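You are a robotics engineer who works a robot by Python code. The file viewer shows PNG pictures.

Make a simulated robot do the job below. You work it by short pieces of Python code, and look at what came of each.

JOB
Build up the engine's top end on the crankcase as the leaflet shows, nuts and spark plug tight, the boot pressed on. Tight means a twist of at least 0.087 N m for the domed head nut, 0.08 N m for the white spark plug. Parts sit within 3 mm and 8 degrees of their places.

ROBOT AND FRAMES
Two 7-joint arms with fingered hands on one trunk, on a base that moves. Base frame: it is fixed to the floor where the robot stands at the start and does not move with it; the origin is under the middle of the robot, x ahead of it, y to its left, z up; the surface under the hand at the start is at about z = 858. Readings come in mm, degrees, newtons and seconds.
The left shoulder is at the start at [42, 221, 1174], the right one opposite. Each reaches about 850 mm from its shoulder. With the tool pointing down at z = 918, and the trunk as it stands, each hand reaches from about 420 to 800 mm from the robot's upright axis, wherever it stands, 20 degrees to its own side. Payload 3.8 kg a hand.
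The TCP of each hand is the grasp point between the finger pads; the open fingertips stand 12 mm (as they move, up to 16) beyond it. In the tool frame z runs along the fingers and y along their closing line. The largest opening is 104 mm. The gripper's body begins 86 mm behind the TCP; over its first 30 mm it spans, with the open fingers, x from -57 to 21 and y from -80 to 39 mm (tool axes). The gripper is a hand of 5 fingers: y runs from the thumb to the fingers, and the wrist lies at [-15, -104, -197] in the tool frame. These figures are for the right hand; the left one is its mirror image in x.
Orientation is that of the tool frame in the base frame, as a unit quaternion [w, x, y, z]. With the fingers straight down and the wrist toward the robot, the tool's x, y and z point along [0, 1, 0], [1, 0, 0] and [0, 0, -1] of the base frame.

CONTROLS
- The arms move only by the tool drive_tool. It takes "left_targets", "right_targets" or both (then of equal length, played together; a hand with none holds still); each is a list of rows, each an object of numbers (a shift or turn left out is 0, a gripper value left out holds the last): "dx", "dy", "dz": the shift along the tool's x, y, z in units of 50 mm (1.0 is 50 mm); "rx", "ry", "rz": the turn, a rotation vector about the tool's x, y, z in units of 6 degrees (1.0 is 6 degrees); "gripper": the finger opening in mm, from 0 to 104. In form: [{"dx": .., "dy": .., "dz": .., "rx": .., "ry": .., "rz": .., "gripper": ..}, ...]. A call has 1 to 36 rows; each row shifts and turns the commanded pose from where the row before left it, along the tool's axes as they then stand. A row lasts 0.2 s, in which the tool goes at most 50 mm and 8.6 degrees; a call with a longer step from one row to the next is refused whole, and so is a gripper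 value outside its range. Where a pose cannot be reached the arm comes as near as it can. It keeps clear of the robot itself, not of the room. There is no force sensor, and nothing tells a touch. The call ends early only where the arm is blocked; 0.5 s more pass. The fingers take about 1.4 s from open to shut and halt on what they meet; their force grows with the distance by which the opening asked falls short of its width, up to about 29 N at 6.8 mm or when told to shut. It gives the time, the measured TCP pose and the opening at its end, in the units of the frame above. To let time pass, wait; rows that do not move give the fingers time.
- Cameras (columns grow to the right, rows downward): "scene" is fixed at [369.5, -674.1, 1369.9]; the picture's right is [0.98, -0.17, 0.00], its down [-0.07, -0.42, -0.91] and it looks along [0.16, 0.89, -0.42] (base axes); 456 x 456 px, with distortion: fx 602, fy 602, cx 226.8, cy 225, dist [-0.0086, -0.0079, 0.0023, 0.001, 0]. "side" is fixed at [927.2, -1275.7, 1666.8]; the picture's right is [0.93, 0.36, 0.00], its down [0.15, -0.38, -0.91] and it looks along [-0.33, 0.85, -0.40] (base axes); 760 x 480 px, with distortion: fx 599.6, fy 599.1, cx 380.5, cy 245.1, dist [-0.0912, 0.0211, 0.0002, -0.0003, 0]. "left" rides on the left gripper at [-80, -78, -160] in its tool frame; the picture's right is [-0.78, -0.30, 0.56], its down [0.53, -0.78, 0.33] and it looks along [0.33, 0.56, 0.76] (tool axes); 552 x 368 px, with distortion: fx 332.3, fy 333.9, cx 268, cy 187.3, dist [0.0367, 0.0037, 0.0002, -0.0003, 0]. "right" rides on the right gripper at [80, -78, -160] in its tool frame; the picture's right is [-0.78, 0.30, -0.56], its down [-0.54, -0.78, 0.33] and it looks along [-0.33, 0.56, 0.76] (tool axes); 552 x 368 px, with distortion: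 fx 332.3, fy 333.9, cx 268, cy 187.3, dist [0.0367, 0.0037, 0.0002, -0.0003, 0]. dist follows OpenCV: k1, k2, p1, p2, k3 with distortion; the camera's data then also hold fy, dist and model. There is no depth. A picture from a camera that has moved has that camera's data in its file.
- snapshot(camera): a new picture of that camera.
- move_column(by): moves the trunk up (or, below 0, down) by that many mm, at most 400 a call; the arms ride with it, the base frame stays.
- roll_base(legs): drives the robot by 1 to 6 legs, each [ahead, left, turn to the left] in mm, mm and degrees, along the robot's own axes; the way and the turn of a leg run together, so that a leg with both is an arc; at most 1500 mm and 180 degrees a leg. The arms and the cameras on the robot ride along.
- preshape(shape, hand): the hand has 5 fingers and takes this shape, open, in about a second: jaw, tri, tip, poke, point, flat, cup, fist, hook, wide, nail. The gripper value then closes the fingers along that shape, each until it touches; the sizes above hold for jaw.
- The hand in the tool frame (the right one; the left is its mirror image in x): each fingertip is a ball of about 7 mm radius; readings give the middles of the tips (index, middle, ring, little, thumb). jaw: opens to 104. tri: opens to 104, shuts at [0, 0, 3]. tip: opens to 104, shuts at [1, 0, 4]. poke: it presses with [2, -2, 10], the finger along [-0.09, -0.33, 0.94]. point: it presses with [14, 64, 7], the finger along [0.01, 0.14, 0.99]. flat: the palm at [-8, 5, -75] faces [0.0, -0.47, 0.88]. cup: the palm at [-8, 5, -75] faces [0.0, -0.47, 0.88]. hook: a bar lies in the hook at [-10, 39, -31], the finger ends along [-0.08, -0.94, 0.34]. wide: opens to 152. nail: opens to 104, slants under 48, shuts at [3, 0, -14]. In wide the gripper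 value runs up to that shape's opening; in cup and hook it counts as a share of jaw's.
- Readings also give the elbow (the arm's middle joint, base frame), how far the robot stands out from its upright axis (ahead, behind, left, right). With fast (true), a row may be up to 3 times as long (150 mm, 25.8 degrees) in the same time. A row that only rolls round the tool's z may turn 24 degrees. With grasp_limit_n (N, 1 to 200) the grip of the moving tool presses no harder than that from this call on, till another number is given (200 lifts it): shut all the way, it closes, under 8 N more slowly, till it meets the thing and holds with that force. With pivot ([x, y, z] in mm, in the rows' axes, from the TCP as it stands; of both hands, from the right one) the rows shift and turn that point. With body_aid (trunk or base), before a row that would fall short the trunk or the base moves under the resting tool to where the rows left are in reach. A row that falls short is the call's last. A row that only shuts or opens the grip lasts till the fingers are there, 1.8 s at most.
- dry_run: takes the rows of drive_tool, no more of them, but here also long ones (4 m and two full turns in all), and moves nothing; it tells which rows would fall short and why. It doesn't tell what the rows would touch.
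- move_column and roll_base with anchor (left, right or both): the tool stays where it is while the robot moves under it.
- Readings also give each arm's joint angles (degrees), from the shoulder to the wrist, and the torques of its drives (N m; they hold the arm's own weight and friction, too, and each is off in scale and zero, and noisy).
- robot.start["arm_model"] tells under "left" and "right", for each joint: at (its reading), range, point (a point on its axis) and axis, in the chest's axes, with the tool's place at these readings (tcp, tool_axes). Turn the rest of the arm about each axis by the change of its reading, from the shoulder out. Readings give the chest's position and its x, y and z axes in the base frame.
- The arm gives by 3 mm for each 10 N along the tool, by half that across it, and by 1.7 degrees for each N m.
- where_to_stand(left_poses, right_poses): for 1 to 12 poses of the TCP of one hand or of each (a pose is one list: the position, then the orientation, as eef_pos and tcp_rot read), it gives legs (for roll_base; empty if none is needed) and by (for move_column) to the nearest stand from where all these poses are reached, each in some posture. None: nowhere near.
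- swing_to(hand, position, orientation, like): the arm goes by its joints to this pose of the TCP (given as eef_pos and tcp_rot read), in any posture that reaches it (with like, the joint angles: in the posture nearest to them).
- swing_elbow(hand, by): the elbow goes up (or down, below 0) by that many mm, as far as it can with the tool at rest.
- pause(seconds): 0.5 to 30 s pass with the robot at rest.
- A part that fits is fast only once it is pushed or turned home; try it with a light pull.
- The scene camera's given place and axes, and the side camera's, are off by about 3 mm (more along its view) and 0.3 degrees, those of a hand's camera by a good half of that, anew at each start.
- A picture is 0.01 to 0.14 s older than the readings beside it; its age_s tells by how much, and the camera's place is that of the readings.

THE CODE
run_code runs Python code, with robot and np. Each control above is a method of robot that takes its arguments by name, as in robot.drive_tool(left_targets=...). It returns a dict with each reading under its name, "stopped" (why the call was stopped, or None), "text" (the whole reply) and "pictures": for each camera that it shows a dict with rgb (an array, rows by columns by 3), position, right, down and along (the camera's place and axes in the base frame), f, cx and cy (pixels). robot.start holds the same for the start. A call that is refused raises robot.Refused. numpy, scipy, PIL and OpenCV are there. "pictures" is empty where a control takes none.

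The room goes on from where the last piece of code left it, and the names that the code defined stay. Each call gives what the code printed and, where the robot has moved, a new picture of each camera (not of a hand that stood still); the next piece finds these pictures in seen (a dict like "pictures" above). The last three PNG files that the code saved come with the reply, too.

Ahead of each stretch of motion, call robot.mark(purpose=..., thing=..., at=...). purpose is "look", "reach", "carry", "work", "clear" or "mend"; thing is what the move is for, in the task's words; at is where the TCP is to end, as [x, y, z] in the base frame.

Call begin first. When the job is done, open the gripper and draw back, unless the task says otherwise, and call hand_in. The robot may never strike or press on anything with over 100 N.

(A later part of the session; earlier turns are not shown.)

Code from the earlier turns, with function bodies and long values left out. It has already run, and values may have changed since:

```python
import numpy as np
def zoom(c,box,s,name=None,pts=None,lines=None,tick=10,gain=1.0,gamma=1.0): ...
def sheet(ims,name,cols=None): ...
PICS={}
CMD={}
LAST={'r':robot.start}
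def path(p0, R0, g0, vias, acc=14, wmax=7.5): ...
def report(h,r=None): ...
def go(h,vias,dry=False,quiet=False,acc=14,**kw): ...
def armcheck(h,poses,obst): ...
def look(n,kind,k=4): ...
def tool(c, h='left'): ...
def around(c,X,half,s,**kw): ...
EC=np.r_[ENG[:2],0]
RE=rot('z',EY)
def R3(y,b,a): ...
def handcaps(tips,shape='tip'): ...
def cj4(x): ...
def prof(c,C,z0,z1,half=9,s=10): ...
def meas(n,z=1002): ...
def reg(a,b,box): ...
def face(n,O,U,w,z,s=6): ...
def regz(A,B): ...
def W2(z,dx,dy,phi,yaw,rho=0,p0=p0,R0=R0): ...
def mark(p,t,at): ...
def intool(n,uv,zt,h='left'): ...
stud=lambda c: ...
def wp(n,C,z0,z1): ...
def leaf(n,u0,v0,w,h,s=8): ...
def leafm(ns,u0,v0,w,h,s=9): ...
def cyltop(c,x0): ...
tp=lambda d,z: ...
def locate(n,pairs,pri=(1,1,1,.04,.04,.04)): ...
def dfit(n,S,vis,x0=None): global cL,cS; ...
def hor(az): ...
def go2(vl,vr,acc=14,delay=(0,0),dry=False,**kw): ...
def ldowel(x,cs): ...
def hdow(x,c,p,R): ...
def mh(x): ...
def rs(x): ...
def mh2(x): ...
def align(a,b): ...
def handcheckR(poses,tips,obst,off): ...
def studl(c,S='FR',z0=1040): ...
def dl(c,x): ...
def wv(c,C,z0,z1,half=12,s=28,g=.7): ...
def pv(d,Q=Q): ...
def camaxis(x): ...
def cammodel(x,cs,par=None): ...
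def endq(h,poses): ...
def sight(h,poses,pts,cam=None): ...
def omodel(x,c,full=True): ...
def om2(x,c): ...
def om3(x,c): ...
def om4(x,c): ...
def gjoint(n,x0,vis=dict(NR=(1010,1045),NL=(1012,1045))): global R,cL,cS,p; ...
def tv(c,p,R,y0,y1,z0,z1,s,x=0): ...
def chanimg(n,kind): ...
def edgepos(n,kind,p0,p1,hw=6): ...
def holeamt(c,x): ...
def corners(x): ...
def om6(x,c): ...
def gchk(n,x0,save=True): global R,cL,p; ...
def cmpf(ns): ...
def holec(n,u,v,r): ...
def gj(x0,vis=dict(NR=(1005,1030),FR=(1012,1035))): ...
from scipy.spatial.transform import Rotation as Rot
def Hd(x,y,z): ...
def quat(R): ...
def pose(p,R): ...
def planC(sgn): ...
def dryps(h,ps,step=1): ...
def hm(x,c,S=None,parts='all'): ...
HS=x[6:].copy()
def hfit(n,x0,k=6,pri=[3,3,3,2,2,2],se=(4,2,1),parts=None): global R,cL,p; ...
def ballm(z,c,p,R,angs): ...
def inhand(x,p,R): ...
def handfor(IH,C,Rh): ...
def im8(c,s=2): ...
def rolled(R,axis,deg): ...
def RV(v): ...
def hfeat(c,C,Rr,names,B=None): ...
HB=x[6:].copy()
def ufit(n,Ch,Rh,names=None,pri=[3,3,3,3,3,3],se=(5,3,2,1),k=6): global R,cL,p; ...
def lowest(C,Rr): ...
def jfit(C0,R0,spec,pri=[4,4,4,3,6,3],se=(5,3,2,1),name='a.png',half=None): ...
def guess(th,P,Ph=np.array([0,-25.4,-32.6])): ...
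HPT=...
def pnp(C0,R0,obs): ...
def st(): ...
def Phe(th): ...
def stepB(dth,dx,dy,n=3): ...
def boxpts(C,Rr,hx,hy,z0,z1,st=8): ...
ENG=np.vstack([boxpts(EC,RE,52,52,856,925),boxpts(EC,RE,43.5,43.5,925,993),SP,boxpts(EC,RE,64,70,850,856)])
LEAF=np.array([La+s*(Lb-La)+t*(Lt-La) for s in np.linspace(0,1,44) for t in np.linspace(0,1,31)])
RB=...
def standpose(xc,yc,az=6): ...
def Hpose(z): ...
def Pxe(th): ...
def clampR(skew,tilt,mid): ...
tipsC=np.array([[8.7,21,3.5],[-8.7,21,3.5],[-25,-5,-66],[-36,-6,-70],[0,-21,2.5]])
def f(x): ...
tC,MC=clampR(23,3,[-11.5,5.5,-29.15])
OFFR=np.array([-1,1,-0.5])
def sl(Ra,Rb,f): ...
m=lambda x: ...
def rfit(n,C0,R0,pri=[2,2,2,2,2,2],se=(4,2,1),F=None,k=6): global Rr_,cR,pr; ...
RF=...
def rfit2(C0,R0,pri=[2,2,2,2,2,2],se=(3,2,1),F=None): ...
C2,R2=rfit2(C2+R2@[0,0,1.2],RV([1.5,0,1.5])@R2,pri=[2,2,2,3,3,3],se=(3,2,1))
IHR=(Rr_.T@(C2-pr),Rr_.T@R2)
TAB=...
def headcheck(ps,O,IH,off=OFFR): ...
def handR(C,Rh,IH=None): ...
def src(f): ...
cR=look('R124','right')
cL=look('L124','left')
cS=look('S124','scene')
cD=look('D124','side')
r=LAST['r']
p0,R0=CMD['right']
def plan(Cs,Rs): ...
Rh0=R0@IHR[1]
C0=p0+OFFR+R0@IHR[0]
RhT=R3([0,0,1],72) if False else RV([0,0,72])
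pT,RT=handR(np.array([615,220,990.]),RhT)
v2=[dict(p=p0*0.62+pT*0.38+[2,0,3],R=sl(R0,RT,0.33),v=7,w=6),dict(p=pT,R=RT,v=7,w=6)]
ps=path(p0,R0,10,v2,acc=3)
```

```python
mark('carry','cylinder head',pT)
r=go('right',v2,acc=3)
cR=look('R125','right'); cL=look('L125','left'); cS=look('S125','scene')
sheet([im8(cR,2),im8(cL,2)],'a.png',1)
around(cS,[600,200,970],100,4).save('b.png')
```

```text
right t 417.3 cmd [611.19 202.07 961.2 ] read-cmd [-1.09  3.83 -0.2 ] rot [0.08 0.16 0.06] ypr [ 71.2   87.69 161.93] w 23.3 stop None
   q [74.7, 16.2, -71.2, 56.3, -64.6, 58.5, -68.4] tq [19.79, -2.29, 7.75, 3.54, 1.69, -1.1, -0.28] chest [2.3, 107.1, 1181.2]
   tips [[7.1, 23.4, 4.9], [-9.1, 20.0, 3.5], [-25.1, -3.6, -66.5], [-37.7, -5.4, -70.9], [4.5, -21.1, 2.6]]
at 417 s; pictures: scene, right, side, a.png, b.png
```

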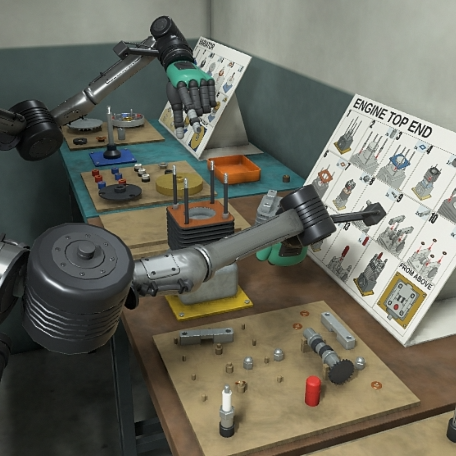

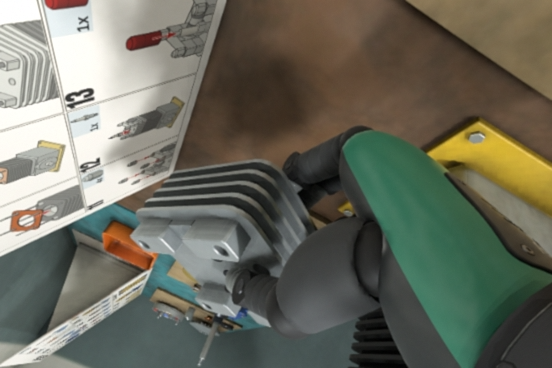

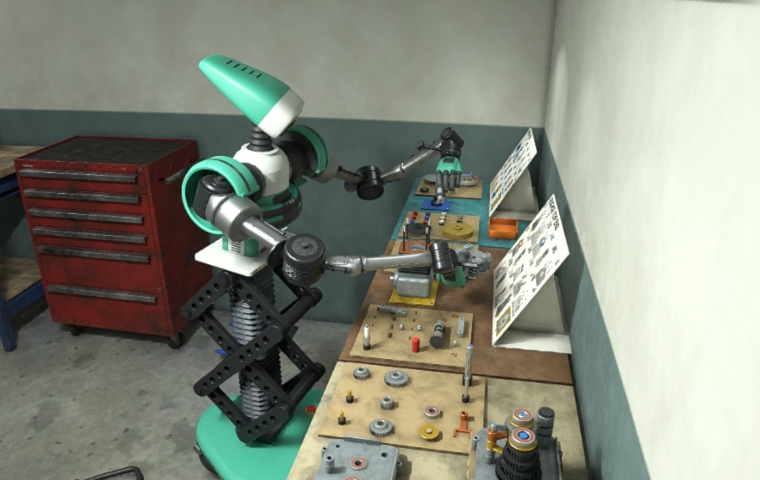

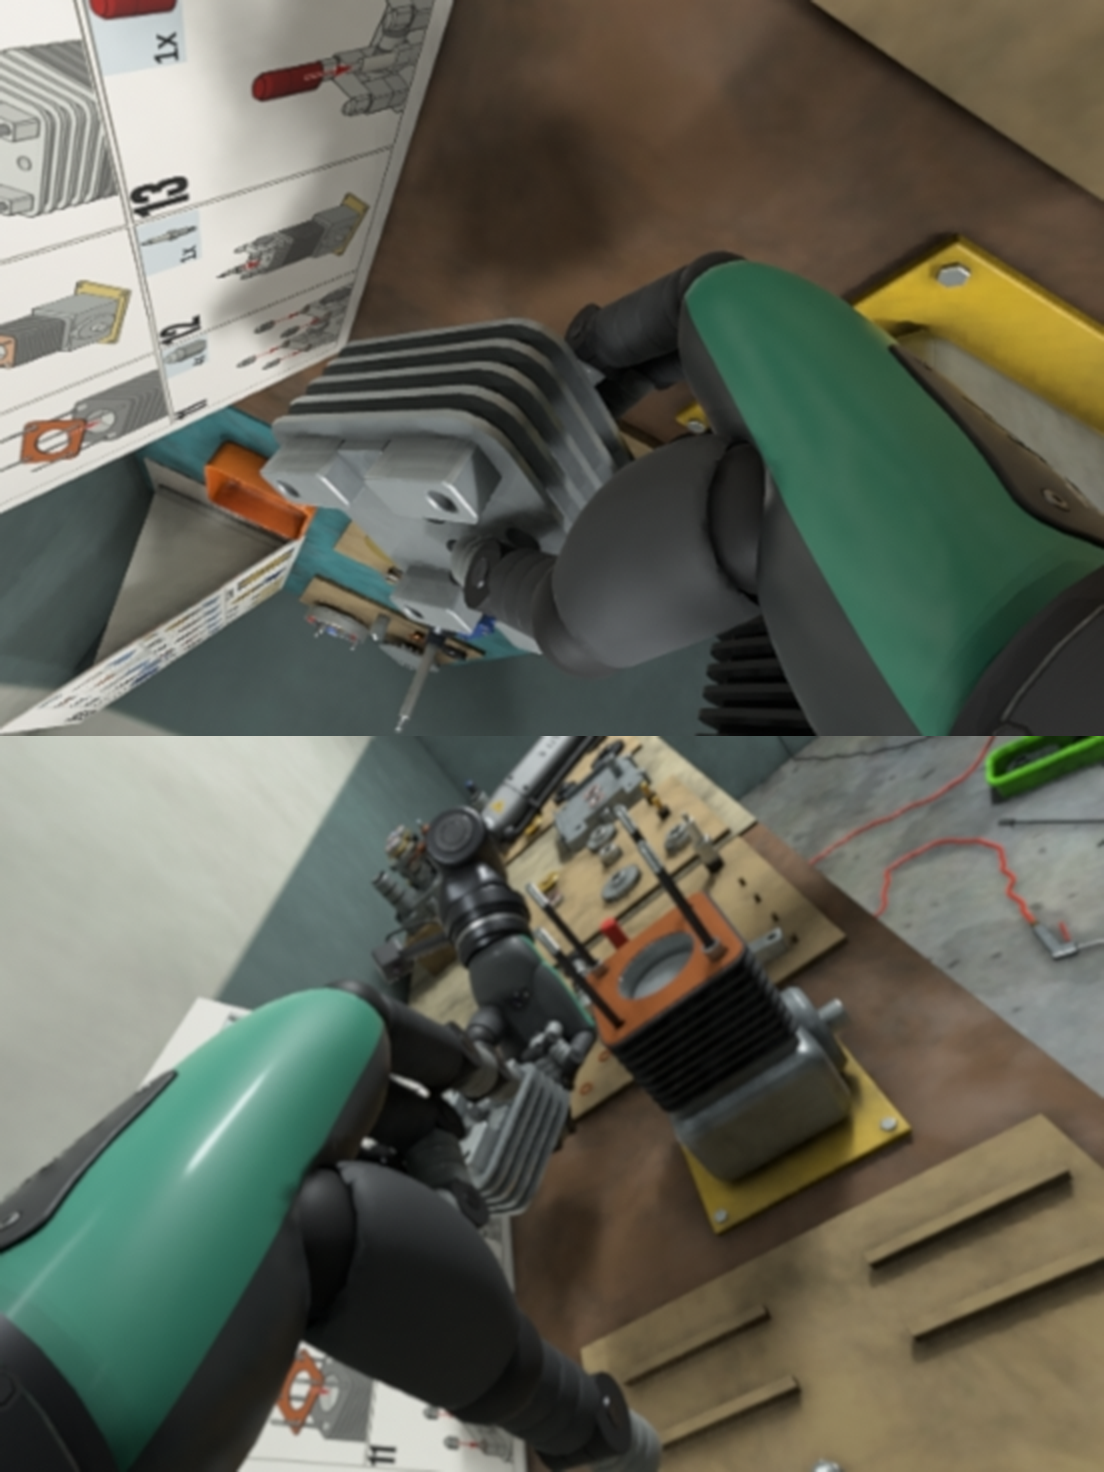

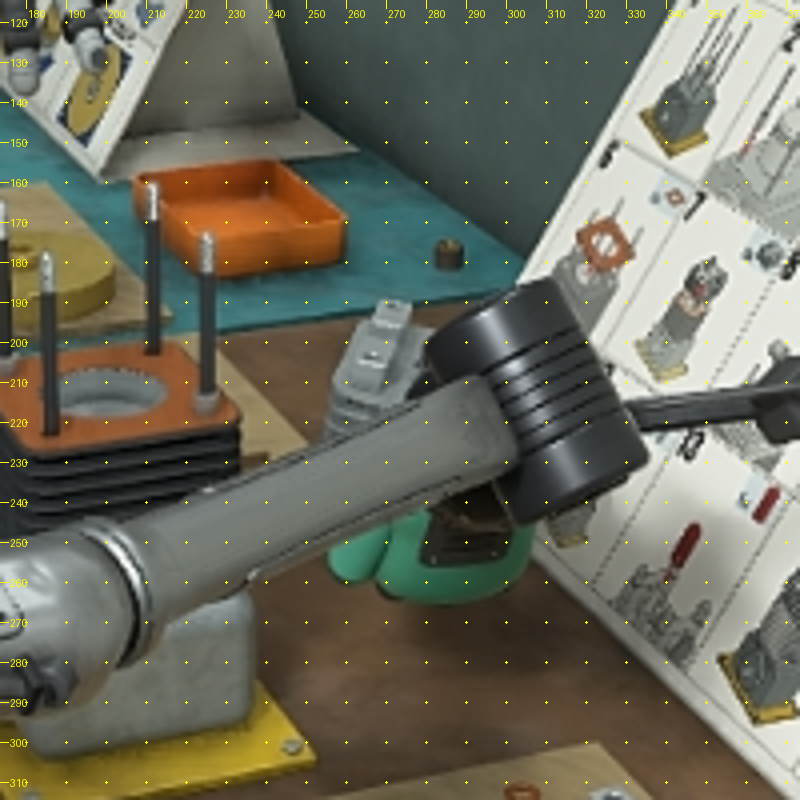

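```python
zoom(cR,(120,140,340,340),6,gamma=.8).save('a.png')
cD=look('D125','side')
sheet([zoom(cL,(215,140,315,250),8,gamma=.8),around(cD,[615,220,970],30,14)],'b.png')
```

```text
at 417 s; pictures: a.png, b.png
```

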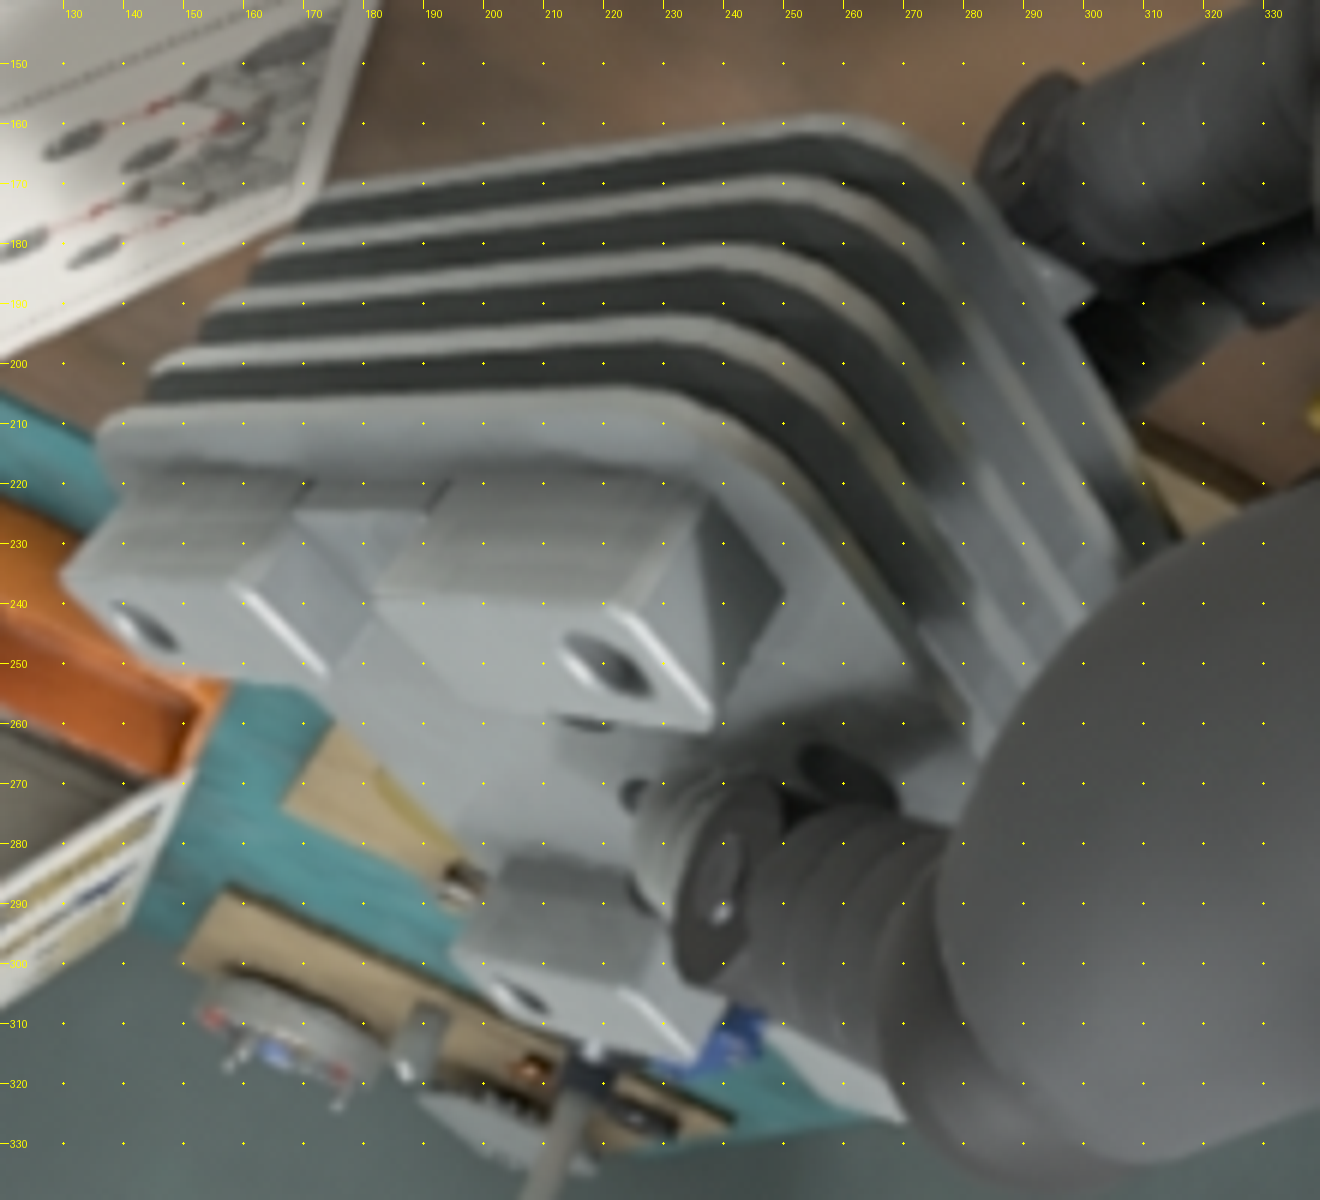

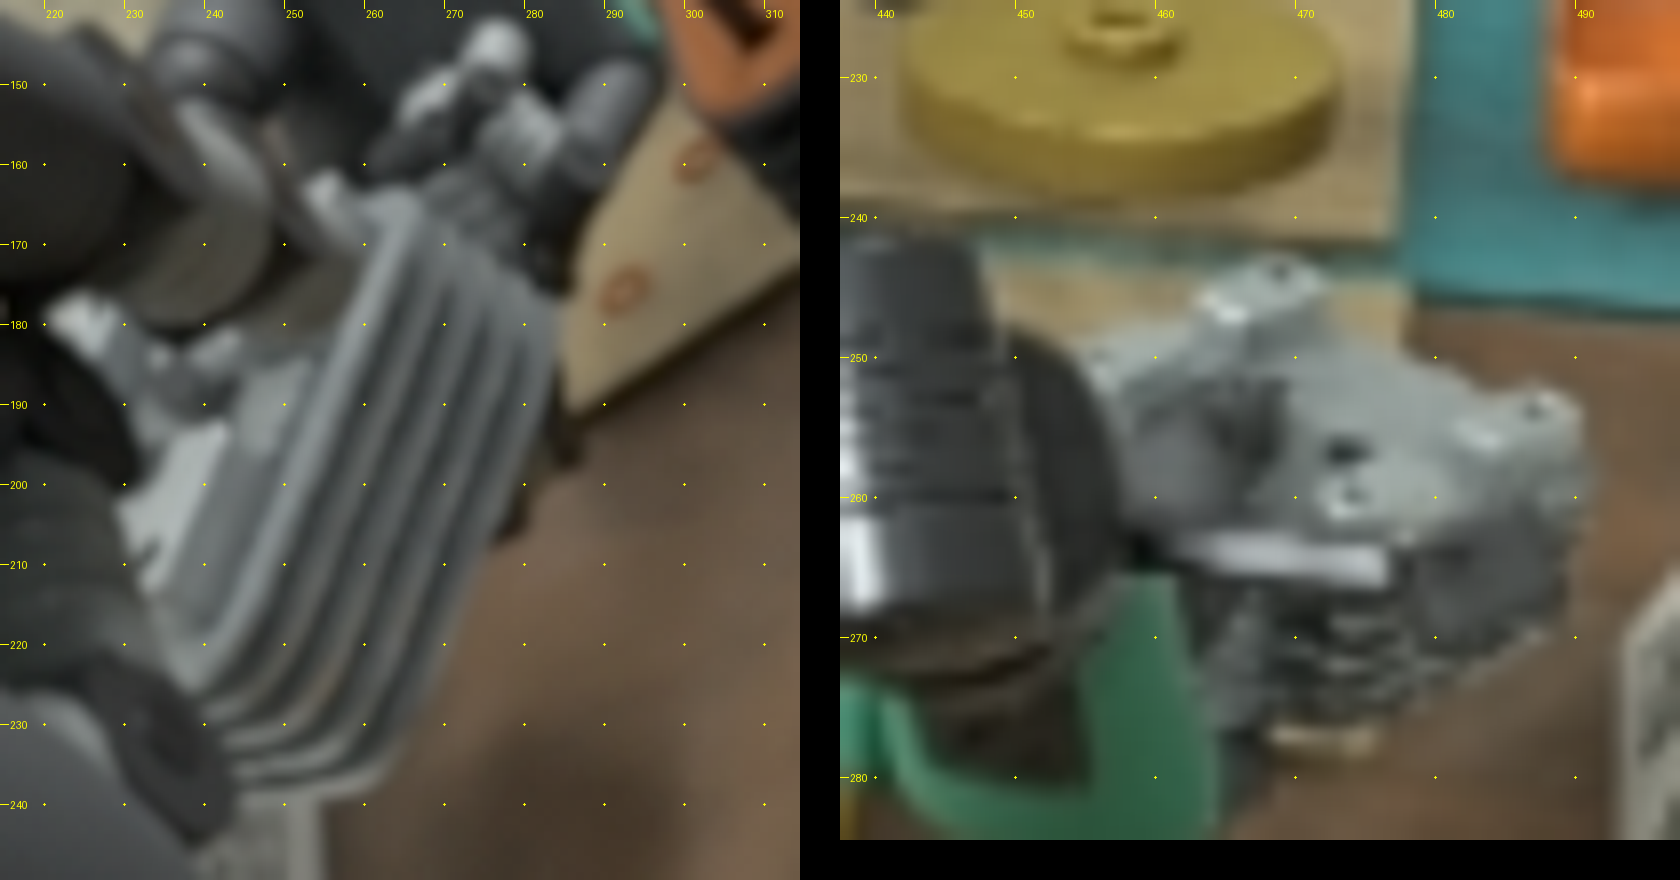

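```python
pr,Rr_=tool(PICS['R125'][1],'right')
obs=[(cR,'tNR',(220.3,250.2)),(cR,'tFR',(143.7,244)),(cR,'tFL',(206,305.7)),(cR,(38,-38.3,0),(129.7,235.3)),(cR,(-38,-38.3,0),(223,240.5)),(cR,(-38,-23.6,0),(238.5,260)),(cR,(8.2,-38.3,0),(159.5,237.7)),(cR,(8.2,-23.6,0),(174,252)),(cR,(-8.2,-38.3,0),(181,238.5)),(cR,(38,23.6,0),(194.5,297)),(cR,(8.2,23.6,0),(223,304.5)),(cR,(8.2,38.3,0),(235.5,316.5)),(cR,(-38,-38.3,-12),(237.5,221.5)),(cR,(-38,-23.6,-12),(250,238))]
C3,R3_=pnp(np.array([615,220,990.]),RhT,obs)
print(C3,R3_,np.degrees(np.arccos(R3_[2,2])))
RF2=[((-30,-45.24),(30,-45.24),-46.3,14),((-45.24,-30),(-45.24,-10),-46.3,6),((-30,-45.24),(30,-45.24),-12,12),((12,38.3),(34,38.3),0,6),((12,-23.6),(34,-23.6),0,6),((38,-37),(38,-25),0,4),((38,25),(38,37),0,4),((-34,-23.6),(-25,-23.6),0,4),((45.24,-5),(45.24,15),-12,6),'tNR','tFR','tFL']
C3,R3_=rfit2(C3,R3_,pri=[1,1,1,1,1,1],se=(1.5,1,1),F=RF2); print(C3,R3_,np.degrees(np.arccos(R3_[2,2])))
```

```text
pnp res [-0.2 -0.5  0.8  0.2 -0.6 -1.  -0.3  0.3 -0.8 -0.6  0.9  1.   0.4 -0.8  3.1  2.8 -1.4 -0.7 -2.3 -0.1  0.5 -0.8  0.3  0.2 -1.9 -2.3  1.4  2.3]
[623.91 220.27 984.77] [[ 0.37 -0.91  0.15]
 [ 0.93  0.37 -0.03]
 [-0.03  0.15  0.99]] 8.870588501006793
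fit [623.43 220.71 984.77  -0.02   0.24  -0.09] sd [0.06 0.2  0.08 0.05 0.08 0.11] rms 0.31
TCP in head [-19.23   2.11 -27.26] rot vs nominal (head axes) [-8.7  -0.88 -1.44]
tips in head [[-10.6, -6.1, -49.1], [-18.0, 8.7, -48.5], [-16.6, 2.2, -5.7]]
[623.43 220.71 984.77] [[ 0.38 -0.91  0.15]
 [ 0.93  0.38 -0.03]
 [-0.03  0.16  0.99]] 9.100790859511612
at 417 s; pictures: a.png
```

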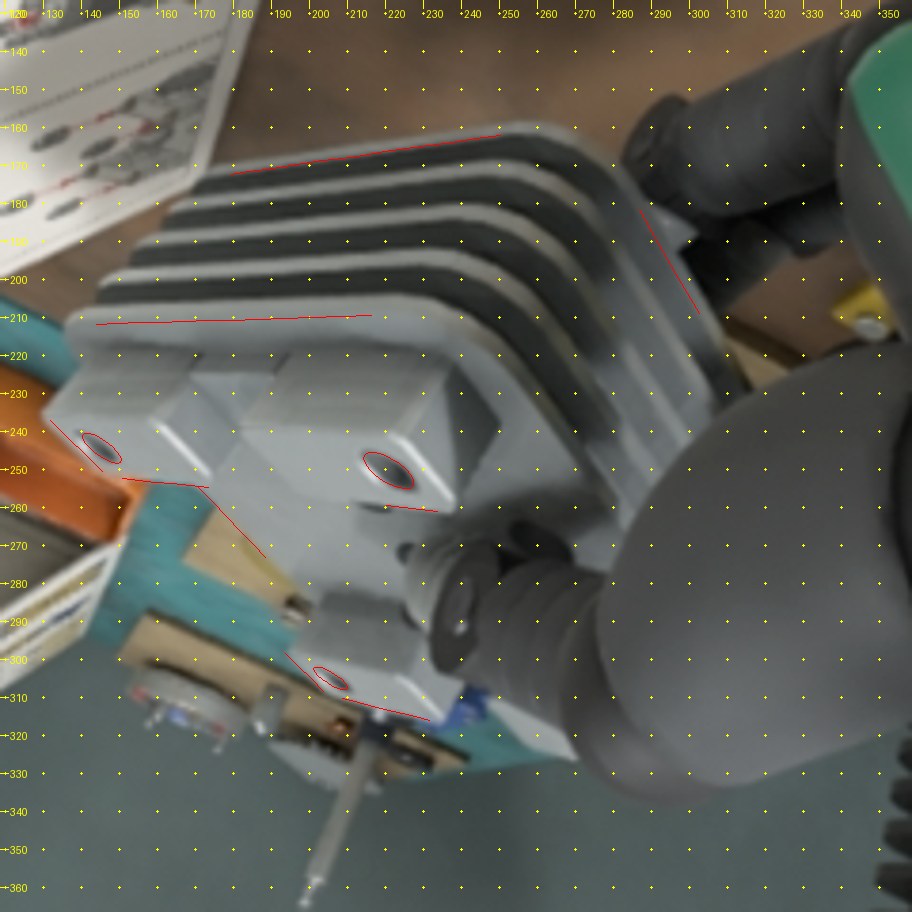

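```python
p0,R0=CMD['right']
def setIH(C,Rh):
    global IHR
    p,R=CMD['right']; IHR=(R.T@(C-p-OFFR),R.T@Rh); return IHR
print(pr-p0, np.degrees(Rot.from_matrix(Rr_@R0.T).as_rotvec()))
setIH(C3,R3_); print(IHR)
tipsC=np.array(LAST['r']['right_fingertips'])
EC2=np.array(EC[:2])
for z in (1150,1130,1118,1100,1085,1078):
    pF,RF_=handR(np.array([*EC2,z]),RE)
    print(z,pF.round(1),handcheckR([(pF,RF_,10)],tipsC,ENG,OFFR))
print(RF_)
pA,RA=handR(np.array([612,212,1085.]),RV([0,0,62]))
pB,RB_=handR(np.array([560,195,1150.]),RV([0,0,42]))
pF,RF_=handR(np.array([*EC2,1150.]),RE)
v3=[dict(p=pA,R=RA,v=12,w=3),dict(p=pB,R=RB_,v=12,w=3),dict(p=pF,R=RF_,v=10,w=3)]
ps=path(p0,R0,10,v3,acc=3); print(len(ps))
print(handcheckR(ps,tipsC,ENG,OFFR),headcheck(ps,ENG,IHR)); armcheck('right',ps,np.r_[ENG,RB])
Q,_,e=endq('right',ps); print(Q[::3].round(),e)
print(dryps('right',ps))
```

```text
[-1.13  2.53 -2.49] [-0.01  0.24  0.19]
(array([ 13.36, -23.19,  18.7 ]), array([[ 0.36, -0.92,  0.17],
       [ 0.07, -0.16, -0.99],
       [ 0.93,  0.37,  0.01]]))
1150 [ 454.7  177.2 1125.3] (np.float64(16.2), 0, 0, array([ 450.,  144., 1062.]))
1130 [ 454.7  177.2 1105.3] (np.float64(2.4), 0, 1, array([ 450.,  144., 1062.]))
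1118 [ 454.7  177.2 1093.3] (np.float64(1.6), 0, 1, array([ 450.,  144., 1053.]))
1100 [ 454.7  177.2 1075.3] (np.float64(1.6), 0, 1, array([ 450.,  144., 1035.]))
1085 [ 454.7  177.2 1060.3] (np.float64(1.6), 0, 1, array([ 450.,  144., 1020.]))
1078 [ 454.7  177.2 1053.3] (np.float64(1.6), 0, 1, array([ 450.,  144., 1014.]))
[[ 0.53  0.1   0.84]
 [-0.83 -0.14  0.54]
 [ 0.17 -0.99  0.01]]
30
(np.float64(-0.4), 13, 9, array([ 511.,  156., 1062.])) (32.4, 14, array([ 499.,  217., 1062.]))
{'fore': 109, 'wrist': 70, 'cam': 137, 'upper': 150} q [ 100.   28.  -84.  130. -135.   82.   67.] e 0.1
[[  75.   17.  -71.   57.  -65.   58.  -68.]
 [  77.   20.  -72.   64.  -67.   56.  -63.]
 [  80.   24.  -73.   71.  -70.   53.  -56.]
 [  83.   28.  -74.   79.  -74.   50.  -47.]
 [  88.   33.  -78.   91.  -83.   45.  -30.]
 [  93.   37.  -81.  103.  -96.   44.   -7.]
 [  96.   39.  -82.  112. -110.   47.   16.]
 [  98.   38.  -83.  120. -122.   55.   36.]
 [  99.   35.  -83.  126. -131.   67.   52.]
 [ 100.   30.  -84.  130. -134.   79.   64.]] 0.05150333100166993
every row is in reach
right fingertips at the last pose, as now bent (base frame): [[465.0, 173.0, 1104.0], [456.0, 186.0, 1104.0], [386.0, 165.0, 1125.0], [375.0, 173.0, 1124.0], [459.0, 180.0, 1147.0]]
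at 417 s; pictures: scene, side
```

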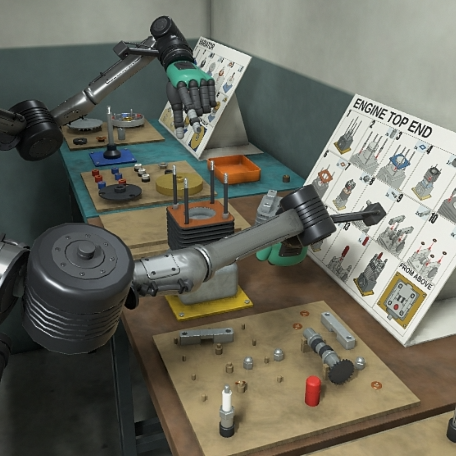

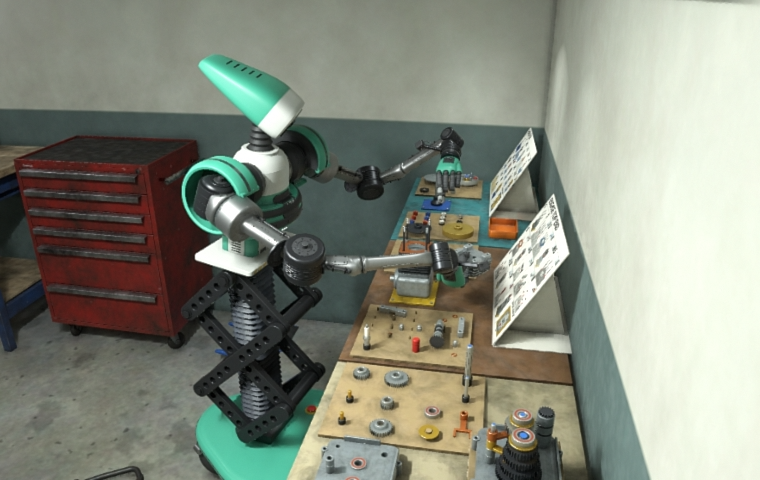

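```python
pA,RA=handR(np.array([622,214,1095.]),RV([0,0,62]))
pB,RB_=handR(np.array([585,200,1165.]),RV([0,0,46]))
pC,RC=handR(np.array([520,187,1165.]),RV([0,0,26]))
pF,RF_=handR(np.array([*(EC2+[-1,3]),1146.]),RE)
v3=[dict(p=pA,R=RA,v=12,w=3),dict(p=pB,R=RB_,v=12,w=3),dict(p=pC,R=RC,v=11,w=3),dict(p=pF,R=RF_,v=8,w=3)]
ps=path(p0,R0,10,v3,acc=2.5); print(len(ps))
print([handcheckR([p_],tipsC,ENG,OFFR)[0] for p_ in ps],headcheck(ps,ENG,IHR)); armcheck('right',ps,np.r_[ENG,RB])
print(dryps('right',ps))
t=np.array(tipsC,float)*[-1,1,1]
for a,b,r_ in handcaps(t): print((np.array(a)*[-1,1,1]).round(),(np.array(b)*[-1,1,1]).round(),r_)
# left hand clearance
pl,Rl=CMD['left']; print(np.array(LAST['r']['left_fingertips'])@Rl.T+pl)
```

```text
33
[np.float64(20.9), np.float64(23.3), np.float64(27.0), np.float64(26.8), np.float64(26.6), np.float64(26.3), np.float64(26.3), np.float64(28.6), np.float64(33.8), np.float64(39.9), np.float64(37.9), np.float64(33.6), np.float64(27.7), np.float64(22.2), np.float64(20.7), np.float64(24.3), np.float64(30.1), np.float64(36.3), np.float64(34.5), np.float64(29.0), np.float64(23.5), np.float64(20.4), np.float64(21.6), np.float64(26.0), np.float64(29.7), np.float64(24.5), np.float64(20.1), np.float64(16.9), np.float64(15.3), np.float64(12.3), np.float64(11.8), np.float64(13.1), np.float64(14.0)] (39.1, 32, array([ 511.,  156., 1062.]))
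{'fore': 109, 'wrist': 70, 'cam': 136, 'upper': 150} q [ 102.   28.  -86.  130. -135.   81.   69.] e 0.0
every row is in reach
right fingertips at the last pose, as now bent (base frame): [[464.0, 176.0, 1100.0], [454.0, 189.0, 1100.0], [385.0, 168.0, 1121.0], [374.0, 175.0, 1120.0], [457.0, 182.0, 1143.0]]
[ 15  27 -76] [ 11.  44. -35.] 9.5
[ 11.  44. -35.] [  9.  38. -15.] 8.5
[  9.  38. -15.] [ 7. 23.  5.] 7.5
[ -7  30 -74] [ -8.  47. -32.] 9.5
[ -8.  47. -32.] [ -9.  38. -14.] 8.5
[ -9.  38. -14.] [-9. 20.  4.] 7.5
[-29  27 -76] [-27.  17. -34.] 9.5
[-27.  17. -34.] [-25.  -1. -50.] 8.5
[-25.  -1. -50.] [-25.  -4. -66.] 7.5
[-50  20 -80] [-45.  14. -36.] 9.5
[-45.  14. -36.] [-38.  -2. -54.] 8.5
[-38.  -2. -54.] [-38.  -5. -71.] 7.5
[  5 -27 -97] [  5. -28. -44.] 13
[  5. -28. -44.] [  5. -23.  -9.] 10
[  5. -23.  -9.] [  4. -21.   3.] 7.5
[ 15  24 -79] [   6.  -55. -122.] 12
[ -7  27 -77] [ -10.  -55. -122.] 12
[-29  24 -79] [ -25.  -55. -122.] 12
[-50  17 -83] [ -40.  -55. -122.] 12
[[ 491.03  343.34 1078.68]
 [ 485.47  418.6  1105.04]
 [ 499.66  427.86 1111.76]
 [ 509.82  432.74 1117.85]
 [ 469.72  451.39 1039.76]]
at 417 s; pictures: scene, side
```

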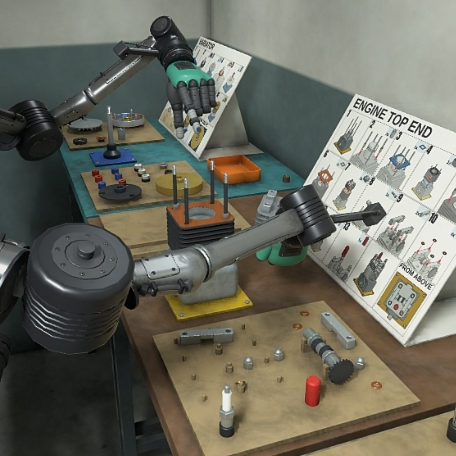

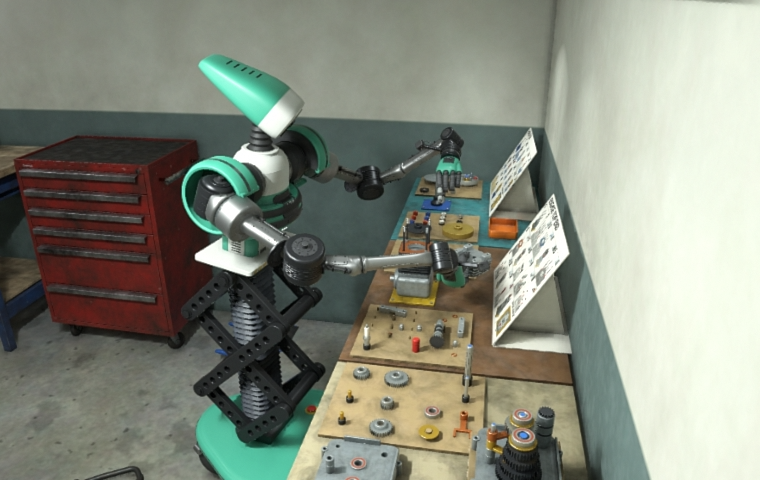

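```python
r=robot.pause(seconds=1.5); LAST['r']=r; report('right')
cR=look('R126','right'); pr,Rr_=tool(PICS['R126'][1],'right')
RF2=[((-30,-45.24),(30,-45.24),-12,12),((-45.24,-30),(-45.24,-10),-46.3,6),((12,38.3),(34,38.3),0,6),((12,-23.6),(34,-23.6),0,6),((38,-37),(38,-25),0,4),((38,25),(38,37),0,4),((-34,-23.6),(-25,-23.6),0,4),((45.24,-5),(45.24,15),-12,6),'tNR','tFR','tFL',((-30,-45.24),(30,-45.24),-44.3,14)]
C4,R4=rfit2(C3,R3_,pri=[1,1,1,1,1,1],se=(1.5,1,1),F=RF2); print(C4,R4)
a=PICS['R125'][1]['rgb'].astype(float); b=PICS['R126'][1]['rgb'].astype(float)
import cv2
g=lambda x:cv2.cvtColor(x.astype('float32'),cv2.COLOR_RGB2GRAY)
for box in [(135,225,175,255),(205,235,245,265),(195,285,235,315)]:
    u0,v0,u1,v1=box; print(cv2.phaseCorrelate(g(a)[v0:v1,u0:u1],g(b)[v0:v1,u0:u1]))
```

```text
right t 418.8 cmd [611.19 202.07 961.2 ] read-cmd [-1.09  3.83 -0.2 ] rot [0.08 0.   0.05] ypr [ 67.47  87.64 158.2 ] w 23.3 stop None
   q [74.7, 16.2, -71.2, 56.3, -64.6, 58.5, -68.5] tq [20.2, -3.04, 7.86, 3.42, 1.77, -1.03, -0.23] chest [2.3, 107.1, 1181.2]
   tips [[7.6, 22.2, 4.6], [-9.5, 22.3, 3.7], [-25.1, -3.6, -66.5], [-37.7, -5.4, -70.9], [-0.3, -19.7, 2.6]]
fit [623.08 220.   984.86  -0.08  -0.95  -0.17] sd [0.23 0.4  0.16 0.13 0.18 0.2 ] rms 0.21
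TCP in head [-18.66   2.49 -27.12] rot vs nominal (head axes) [-7.91 -0.63 -1.23]
tips in head [[-10.2, -5.8, -47.9], [-17.4, 9.5, -50.6], [-17.6, 6.5, -7.7]]
[623.08 220.   984.86] [[ 0.38 -0.91  0.14]
 [ 0.93  0.38 -0.03]
 [-0.02  0.14  0.99]]
((-0.029727189103542884, -1.0986833870067052), 0.13459120512008668)
((1.0890683974653825, -0.14662139242096295), 0.2254168124993642)
((0.23876318109474326, -0.17920181793509116), 0.5817977762222291)
at 419 s; pictures: scene, side, a.png
```

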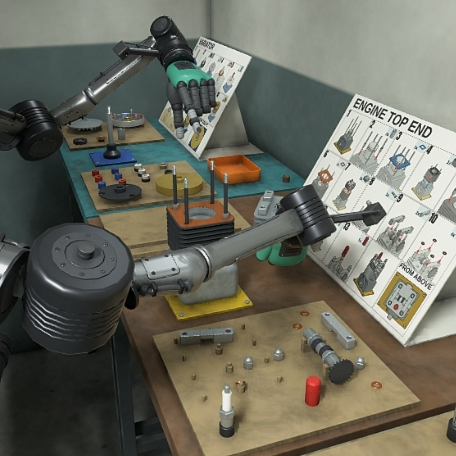

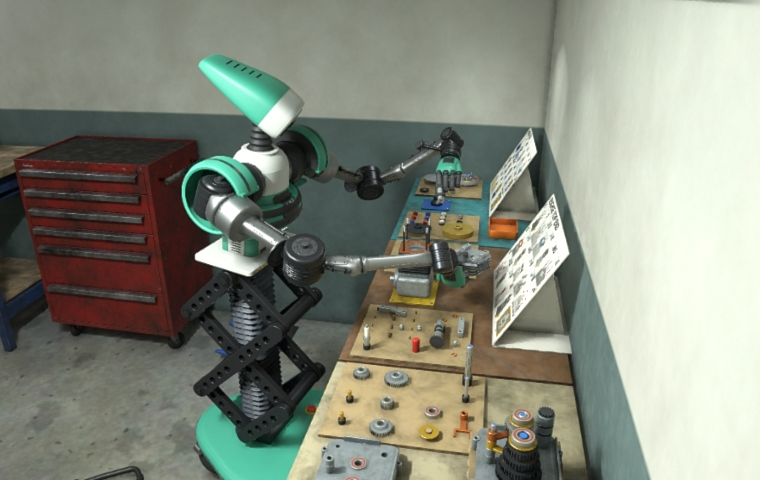

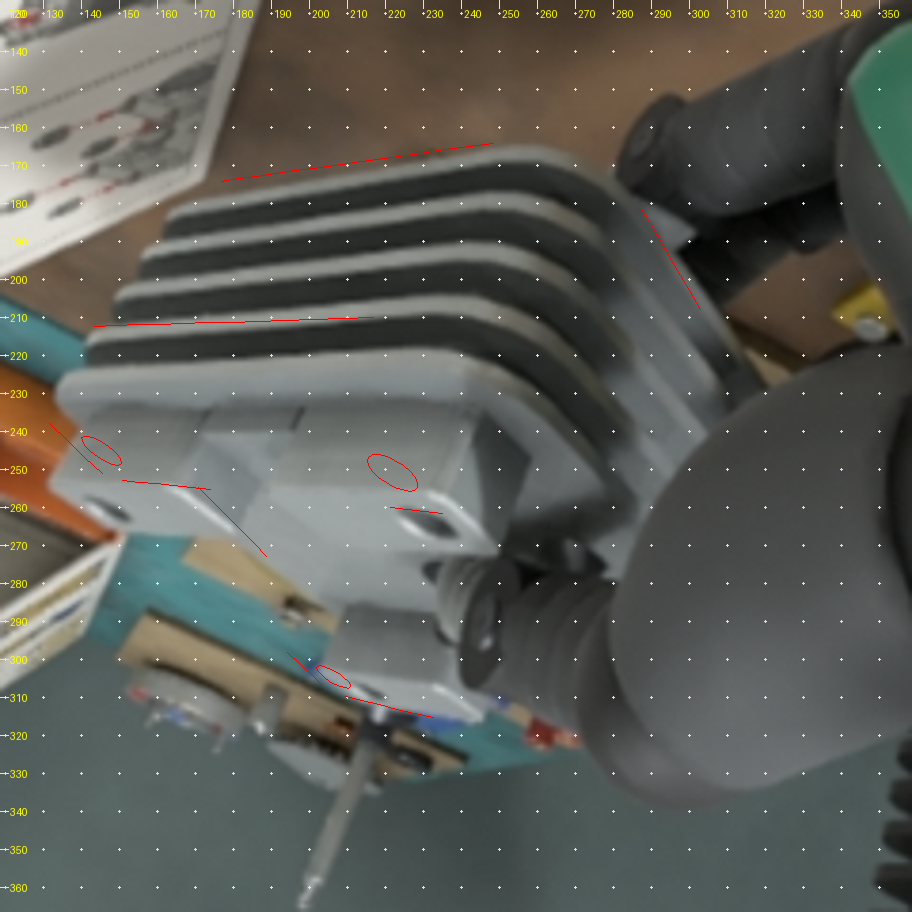

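```python
zoom(cR,(120,140,340,340),6,gamma=.8).save('a.png')
```

```text
at 419 s; pictures: a.png
```

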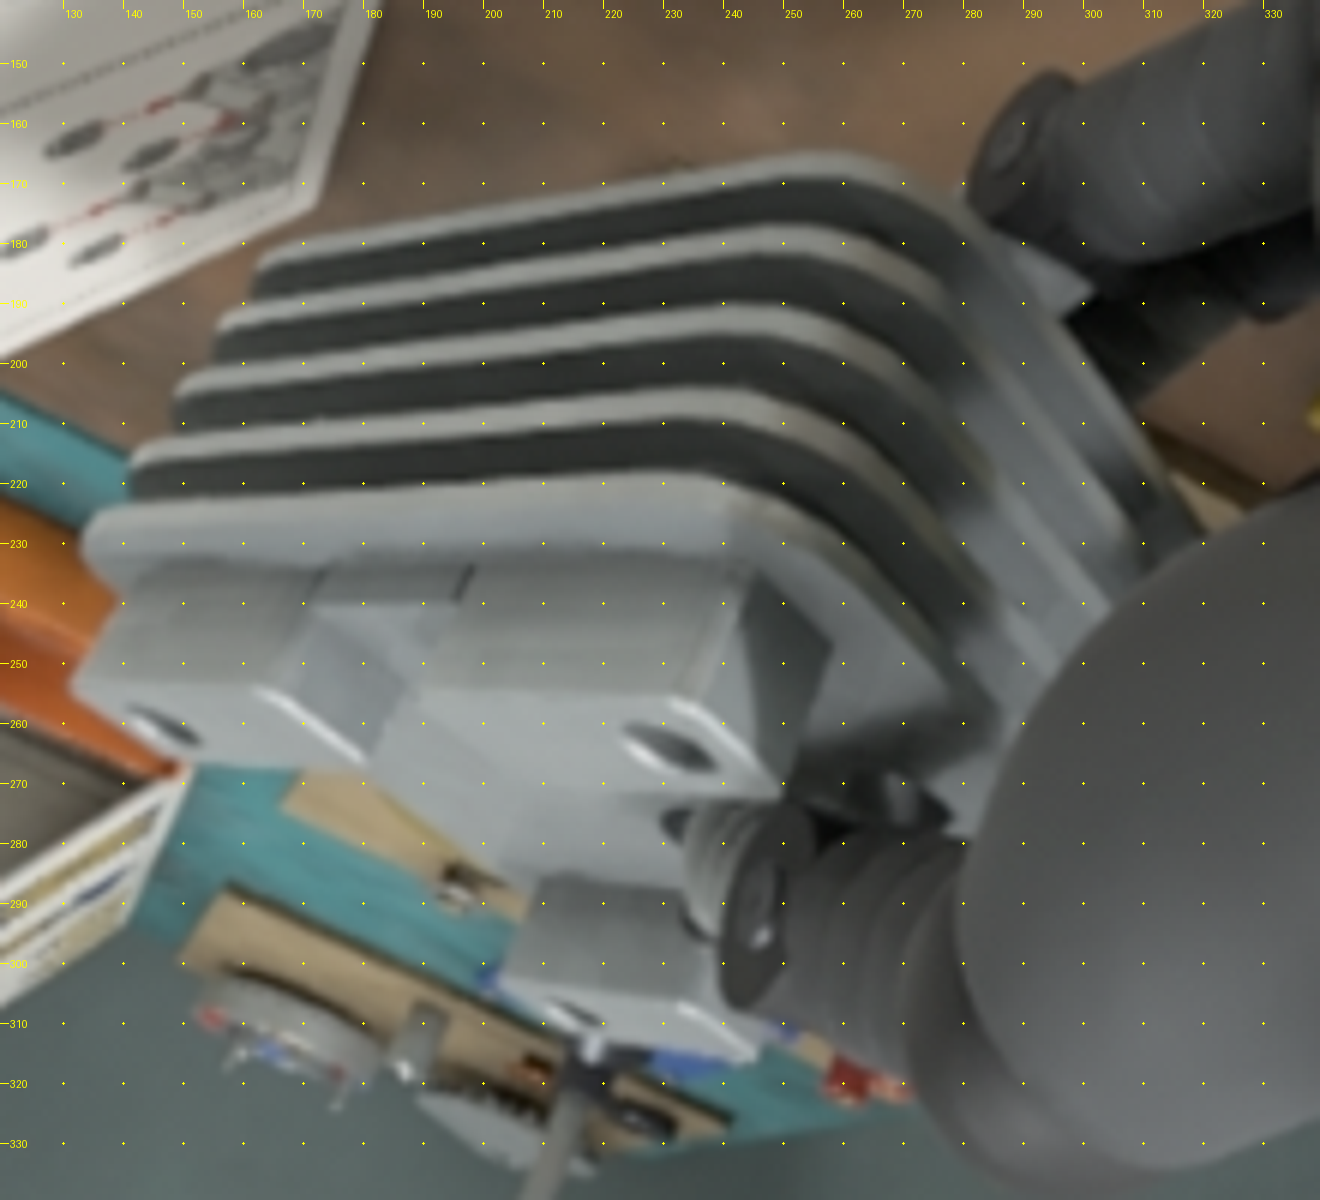

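```python
obs=[(cR,'tNR',(231,264.2)),(cR,'tFR',(147,260.2)),(cR,'tFL',(215.5,308.7)),(cR,(38,-38.3,0),(131.5,253.5)),(cR,(-38,-38.3,0),(233,256)),(cR,(-38,-23.6,0),(248.5,272)),(cR,(8.2,-38.3,0),(162.5,254)),(cR,(8.2,-23.6,0),(181,266.5)),(cR,(38,23.6,0),(202.5,302.5)),(cR,(8.2,23.6,0),(233,307)),(cR,(8.2,38.3,0),(246,315.5)),(cR,(-38,-38.3,-12),(245.5,234)),(cR,(-38,-23.6,-12),(258.5,247.5))]
C4,R4=pnp(C3,R3_,obs)
RF2=[((-30,-45.24),(30,-45.24),-46.3,14),((-45.24,-30),(-45.24,-10),-46.3,6),((12,38.3),(34,38.3),0,6),((12,-23.6),(34,-23.6),0,6),((38,-37),(38,-25),0,4),((38,25),(38,37),0,4),((45.24,-5),(45.24,15),-12,6),'tNR','tFR','tFL']
C4,R4=rfit2(C4,R4,pri=[1,1,1,1,1,1],se=(2,1.5,1),F=RF2); print(C4,R4)
r=robot.pause(seconds=1.5); LAST['r']=r; report('right')
cR2=look('R127','right')
sheet([zoom(cR,(120,140,340,340),4,gamma=.8),zoom(cR2,(120,140,340,340),4,gamma=.8)],'b.png')
```

```text
pnp res [-1.1 -0.4  0.4 -0.1 -1.1 -1.  -1.  -0.3 -0.8 -0.3  2.3  0.7  1.7 -0.   2.3  1.9 -2.2 -0.8  0.7 -0.4  0.7  1.  -3.1 -2.2  1.1  1.8]
fit [618.14 215.65 987.35   0.03  -0.18  -0.12] sd [0.06 0.14 0.06 0.05 0.08 0.11] rms 0.31
TCP in head [-14.27   2.74 -28.19] rot vs nominal (head axes) [-0.89  2.53 -0.84]
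tips in head [[-7.0, -2.9, -50.2], [-14.2, 12.6, -50.6], [-12.1, 4.3, -8.5]]
[618.14 215.65 987.35] [[ 0.39 -0.92  0.  ]
 [ 0.92  0.39 -0.04]
 [ 0.03  0.02  1.  ]]
right t 420.3 cmd [611.19 202.07 961.2 ] read-cmd [-1.09  3.83 -0.2 ] rot [ 0.16 -0.    0.22] ypr [ 68.27  87.56 158.84] w 23.6 stop None
   q [74.7, 16.2, -71.2, 56.3, -64.6, 58.5, -68.6] tq [20.2, -2.88, 7.91, 3.38, 1.78, -1.02, -0.26] chest [2.3, 107.1, 1181.2]
   tips [[7.6, 22.2, 4.6], [-9.5, 22.7, 4.4], [-25.1, -3.6, -66.5], [-37.7, -5.4, -70.9], [-0.3, -19.7, 2.6]]
at 420 s; pictures: scene, side, a.png, b.png
```

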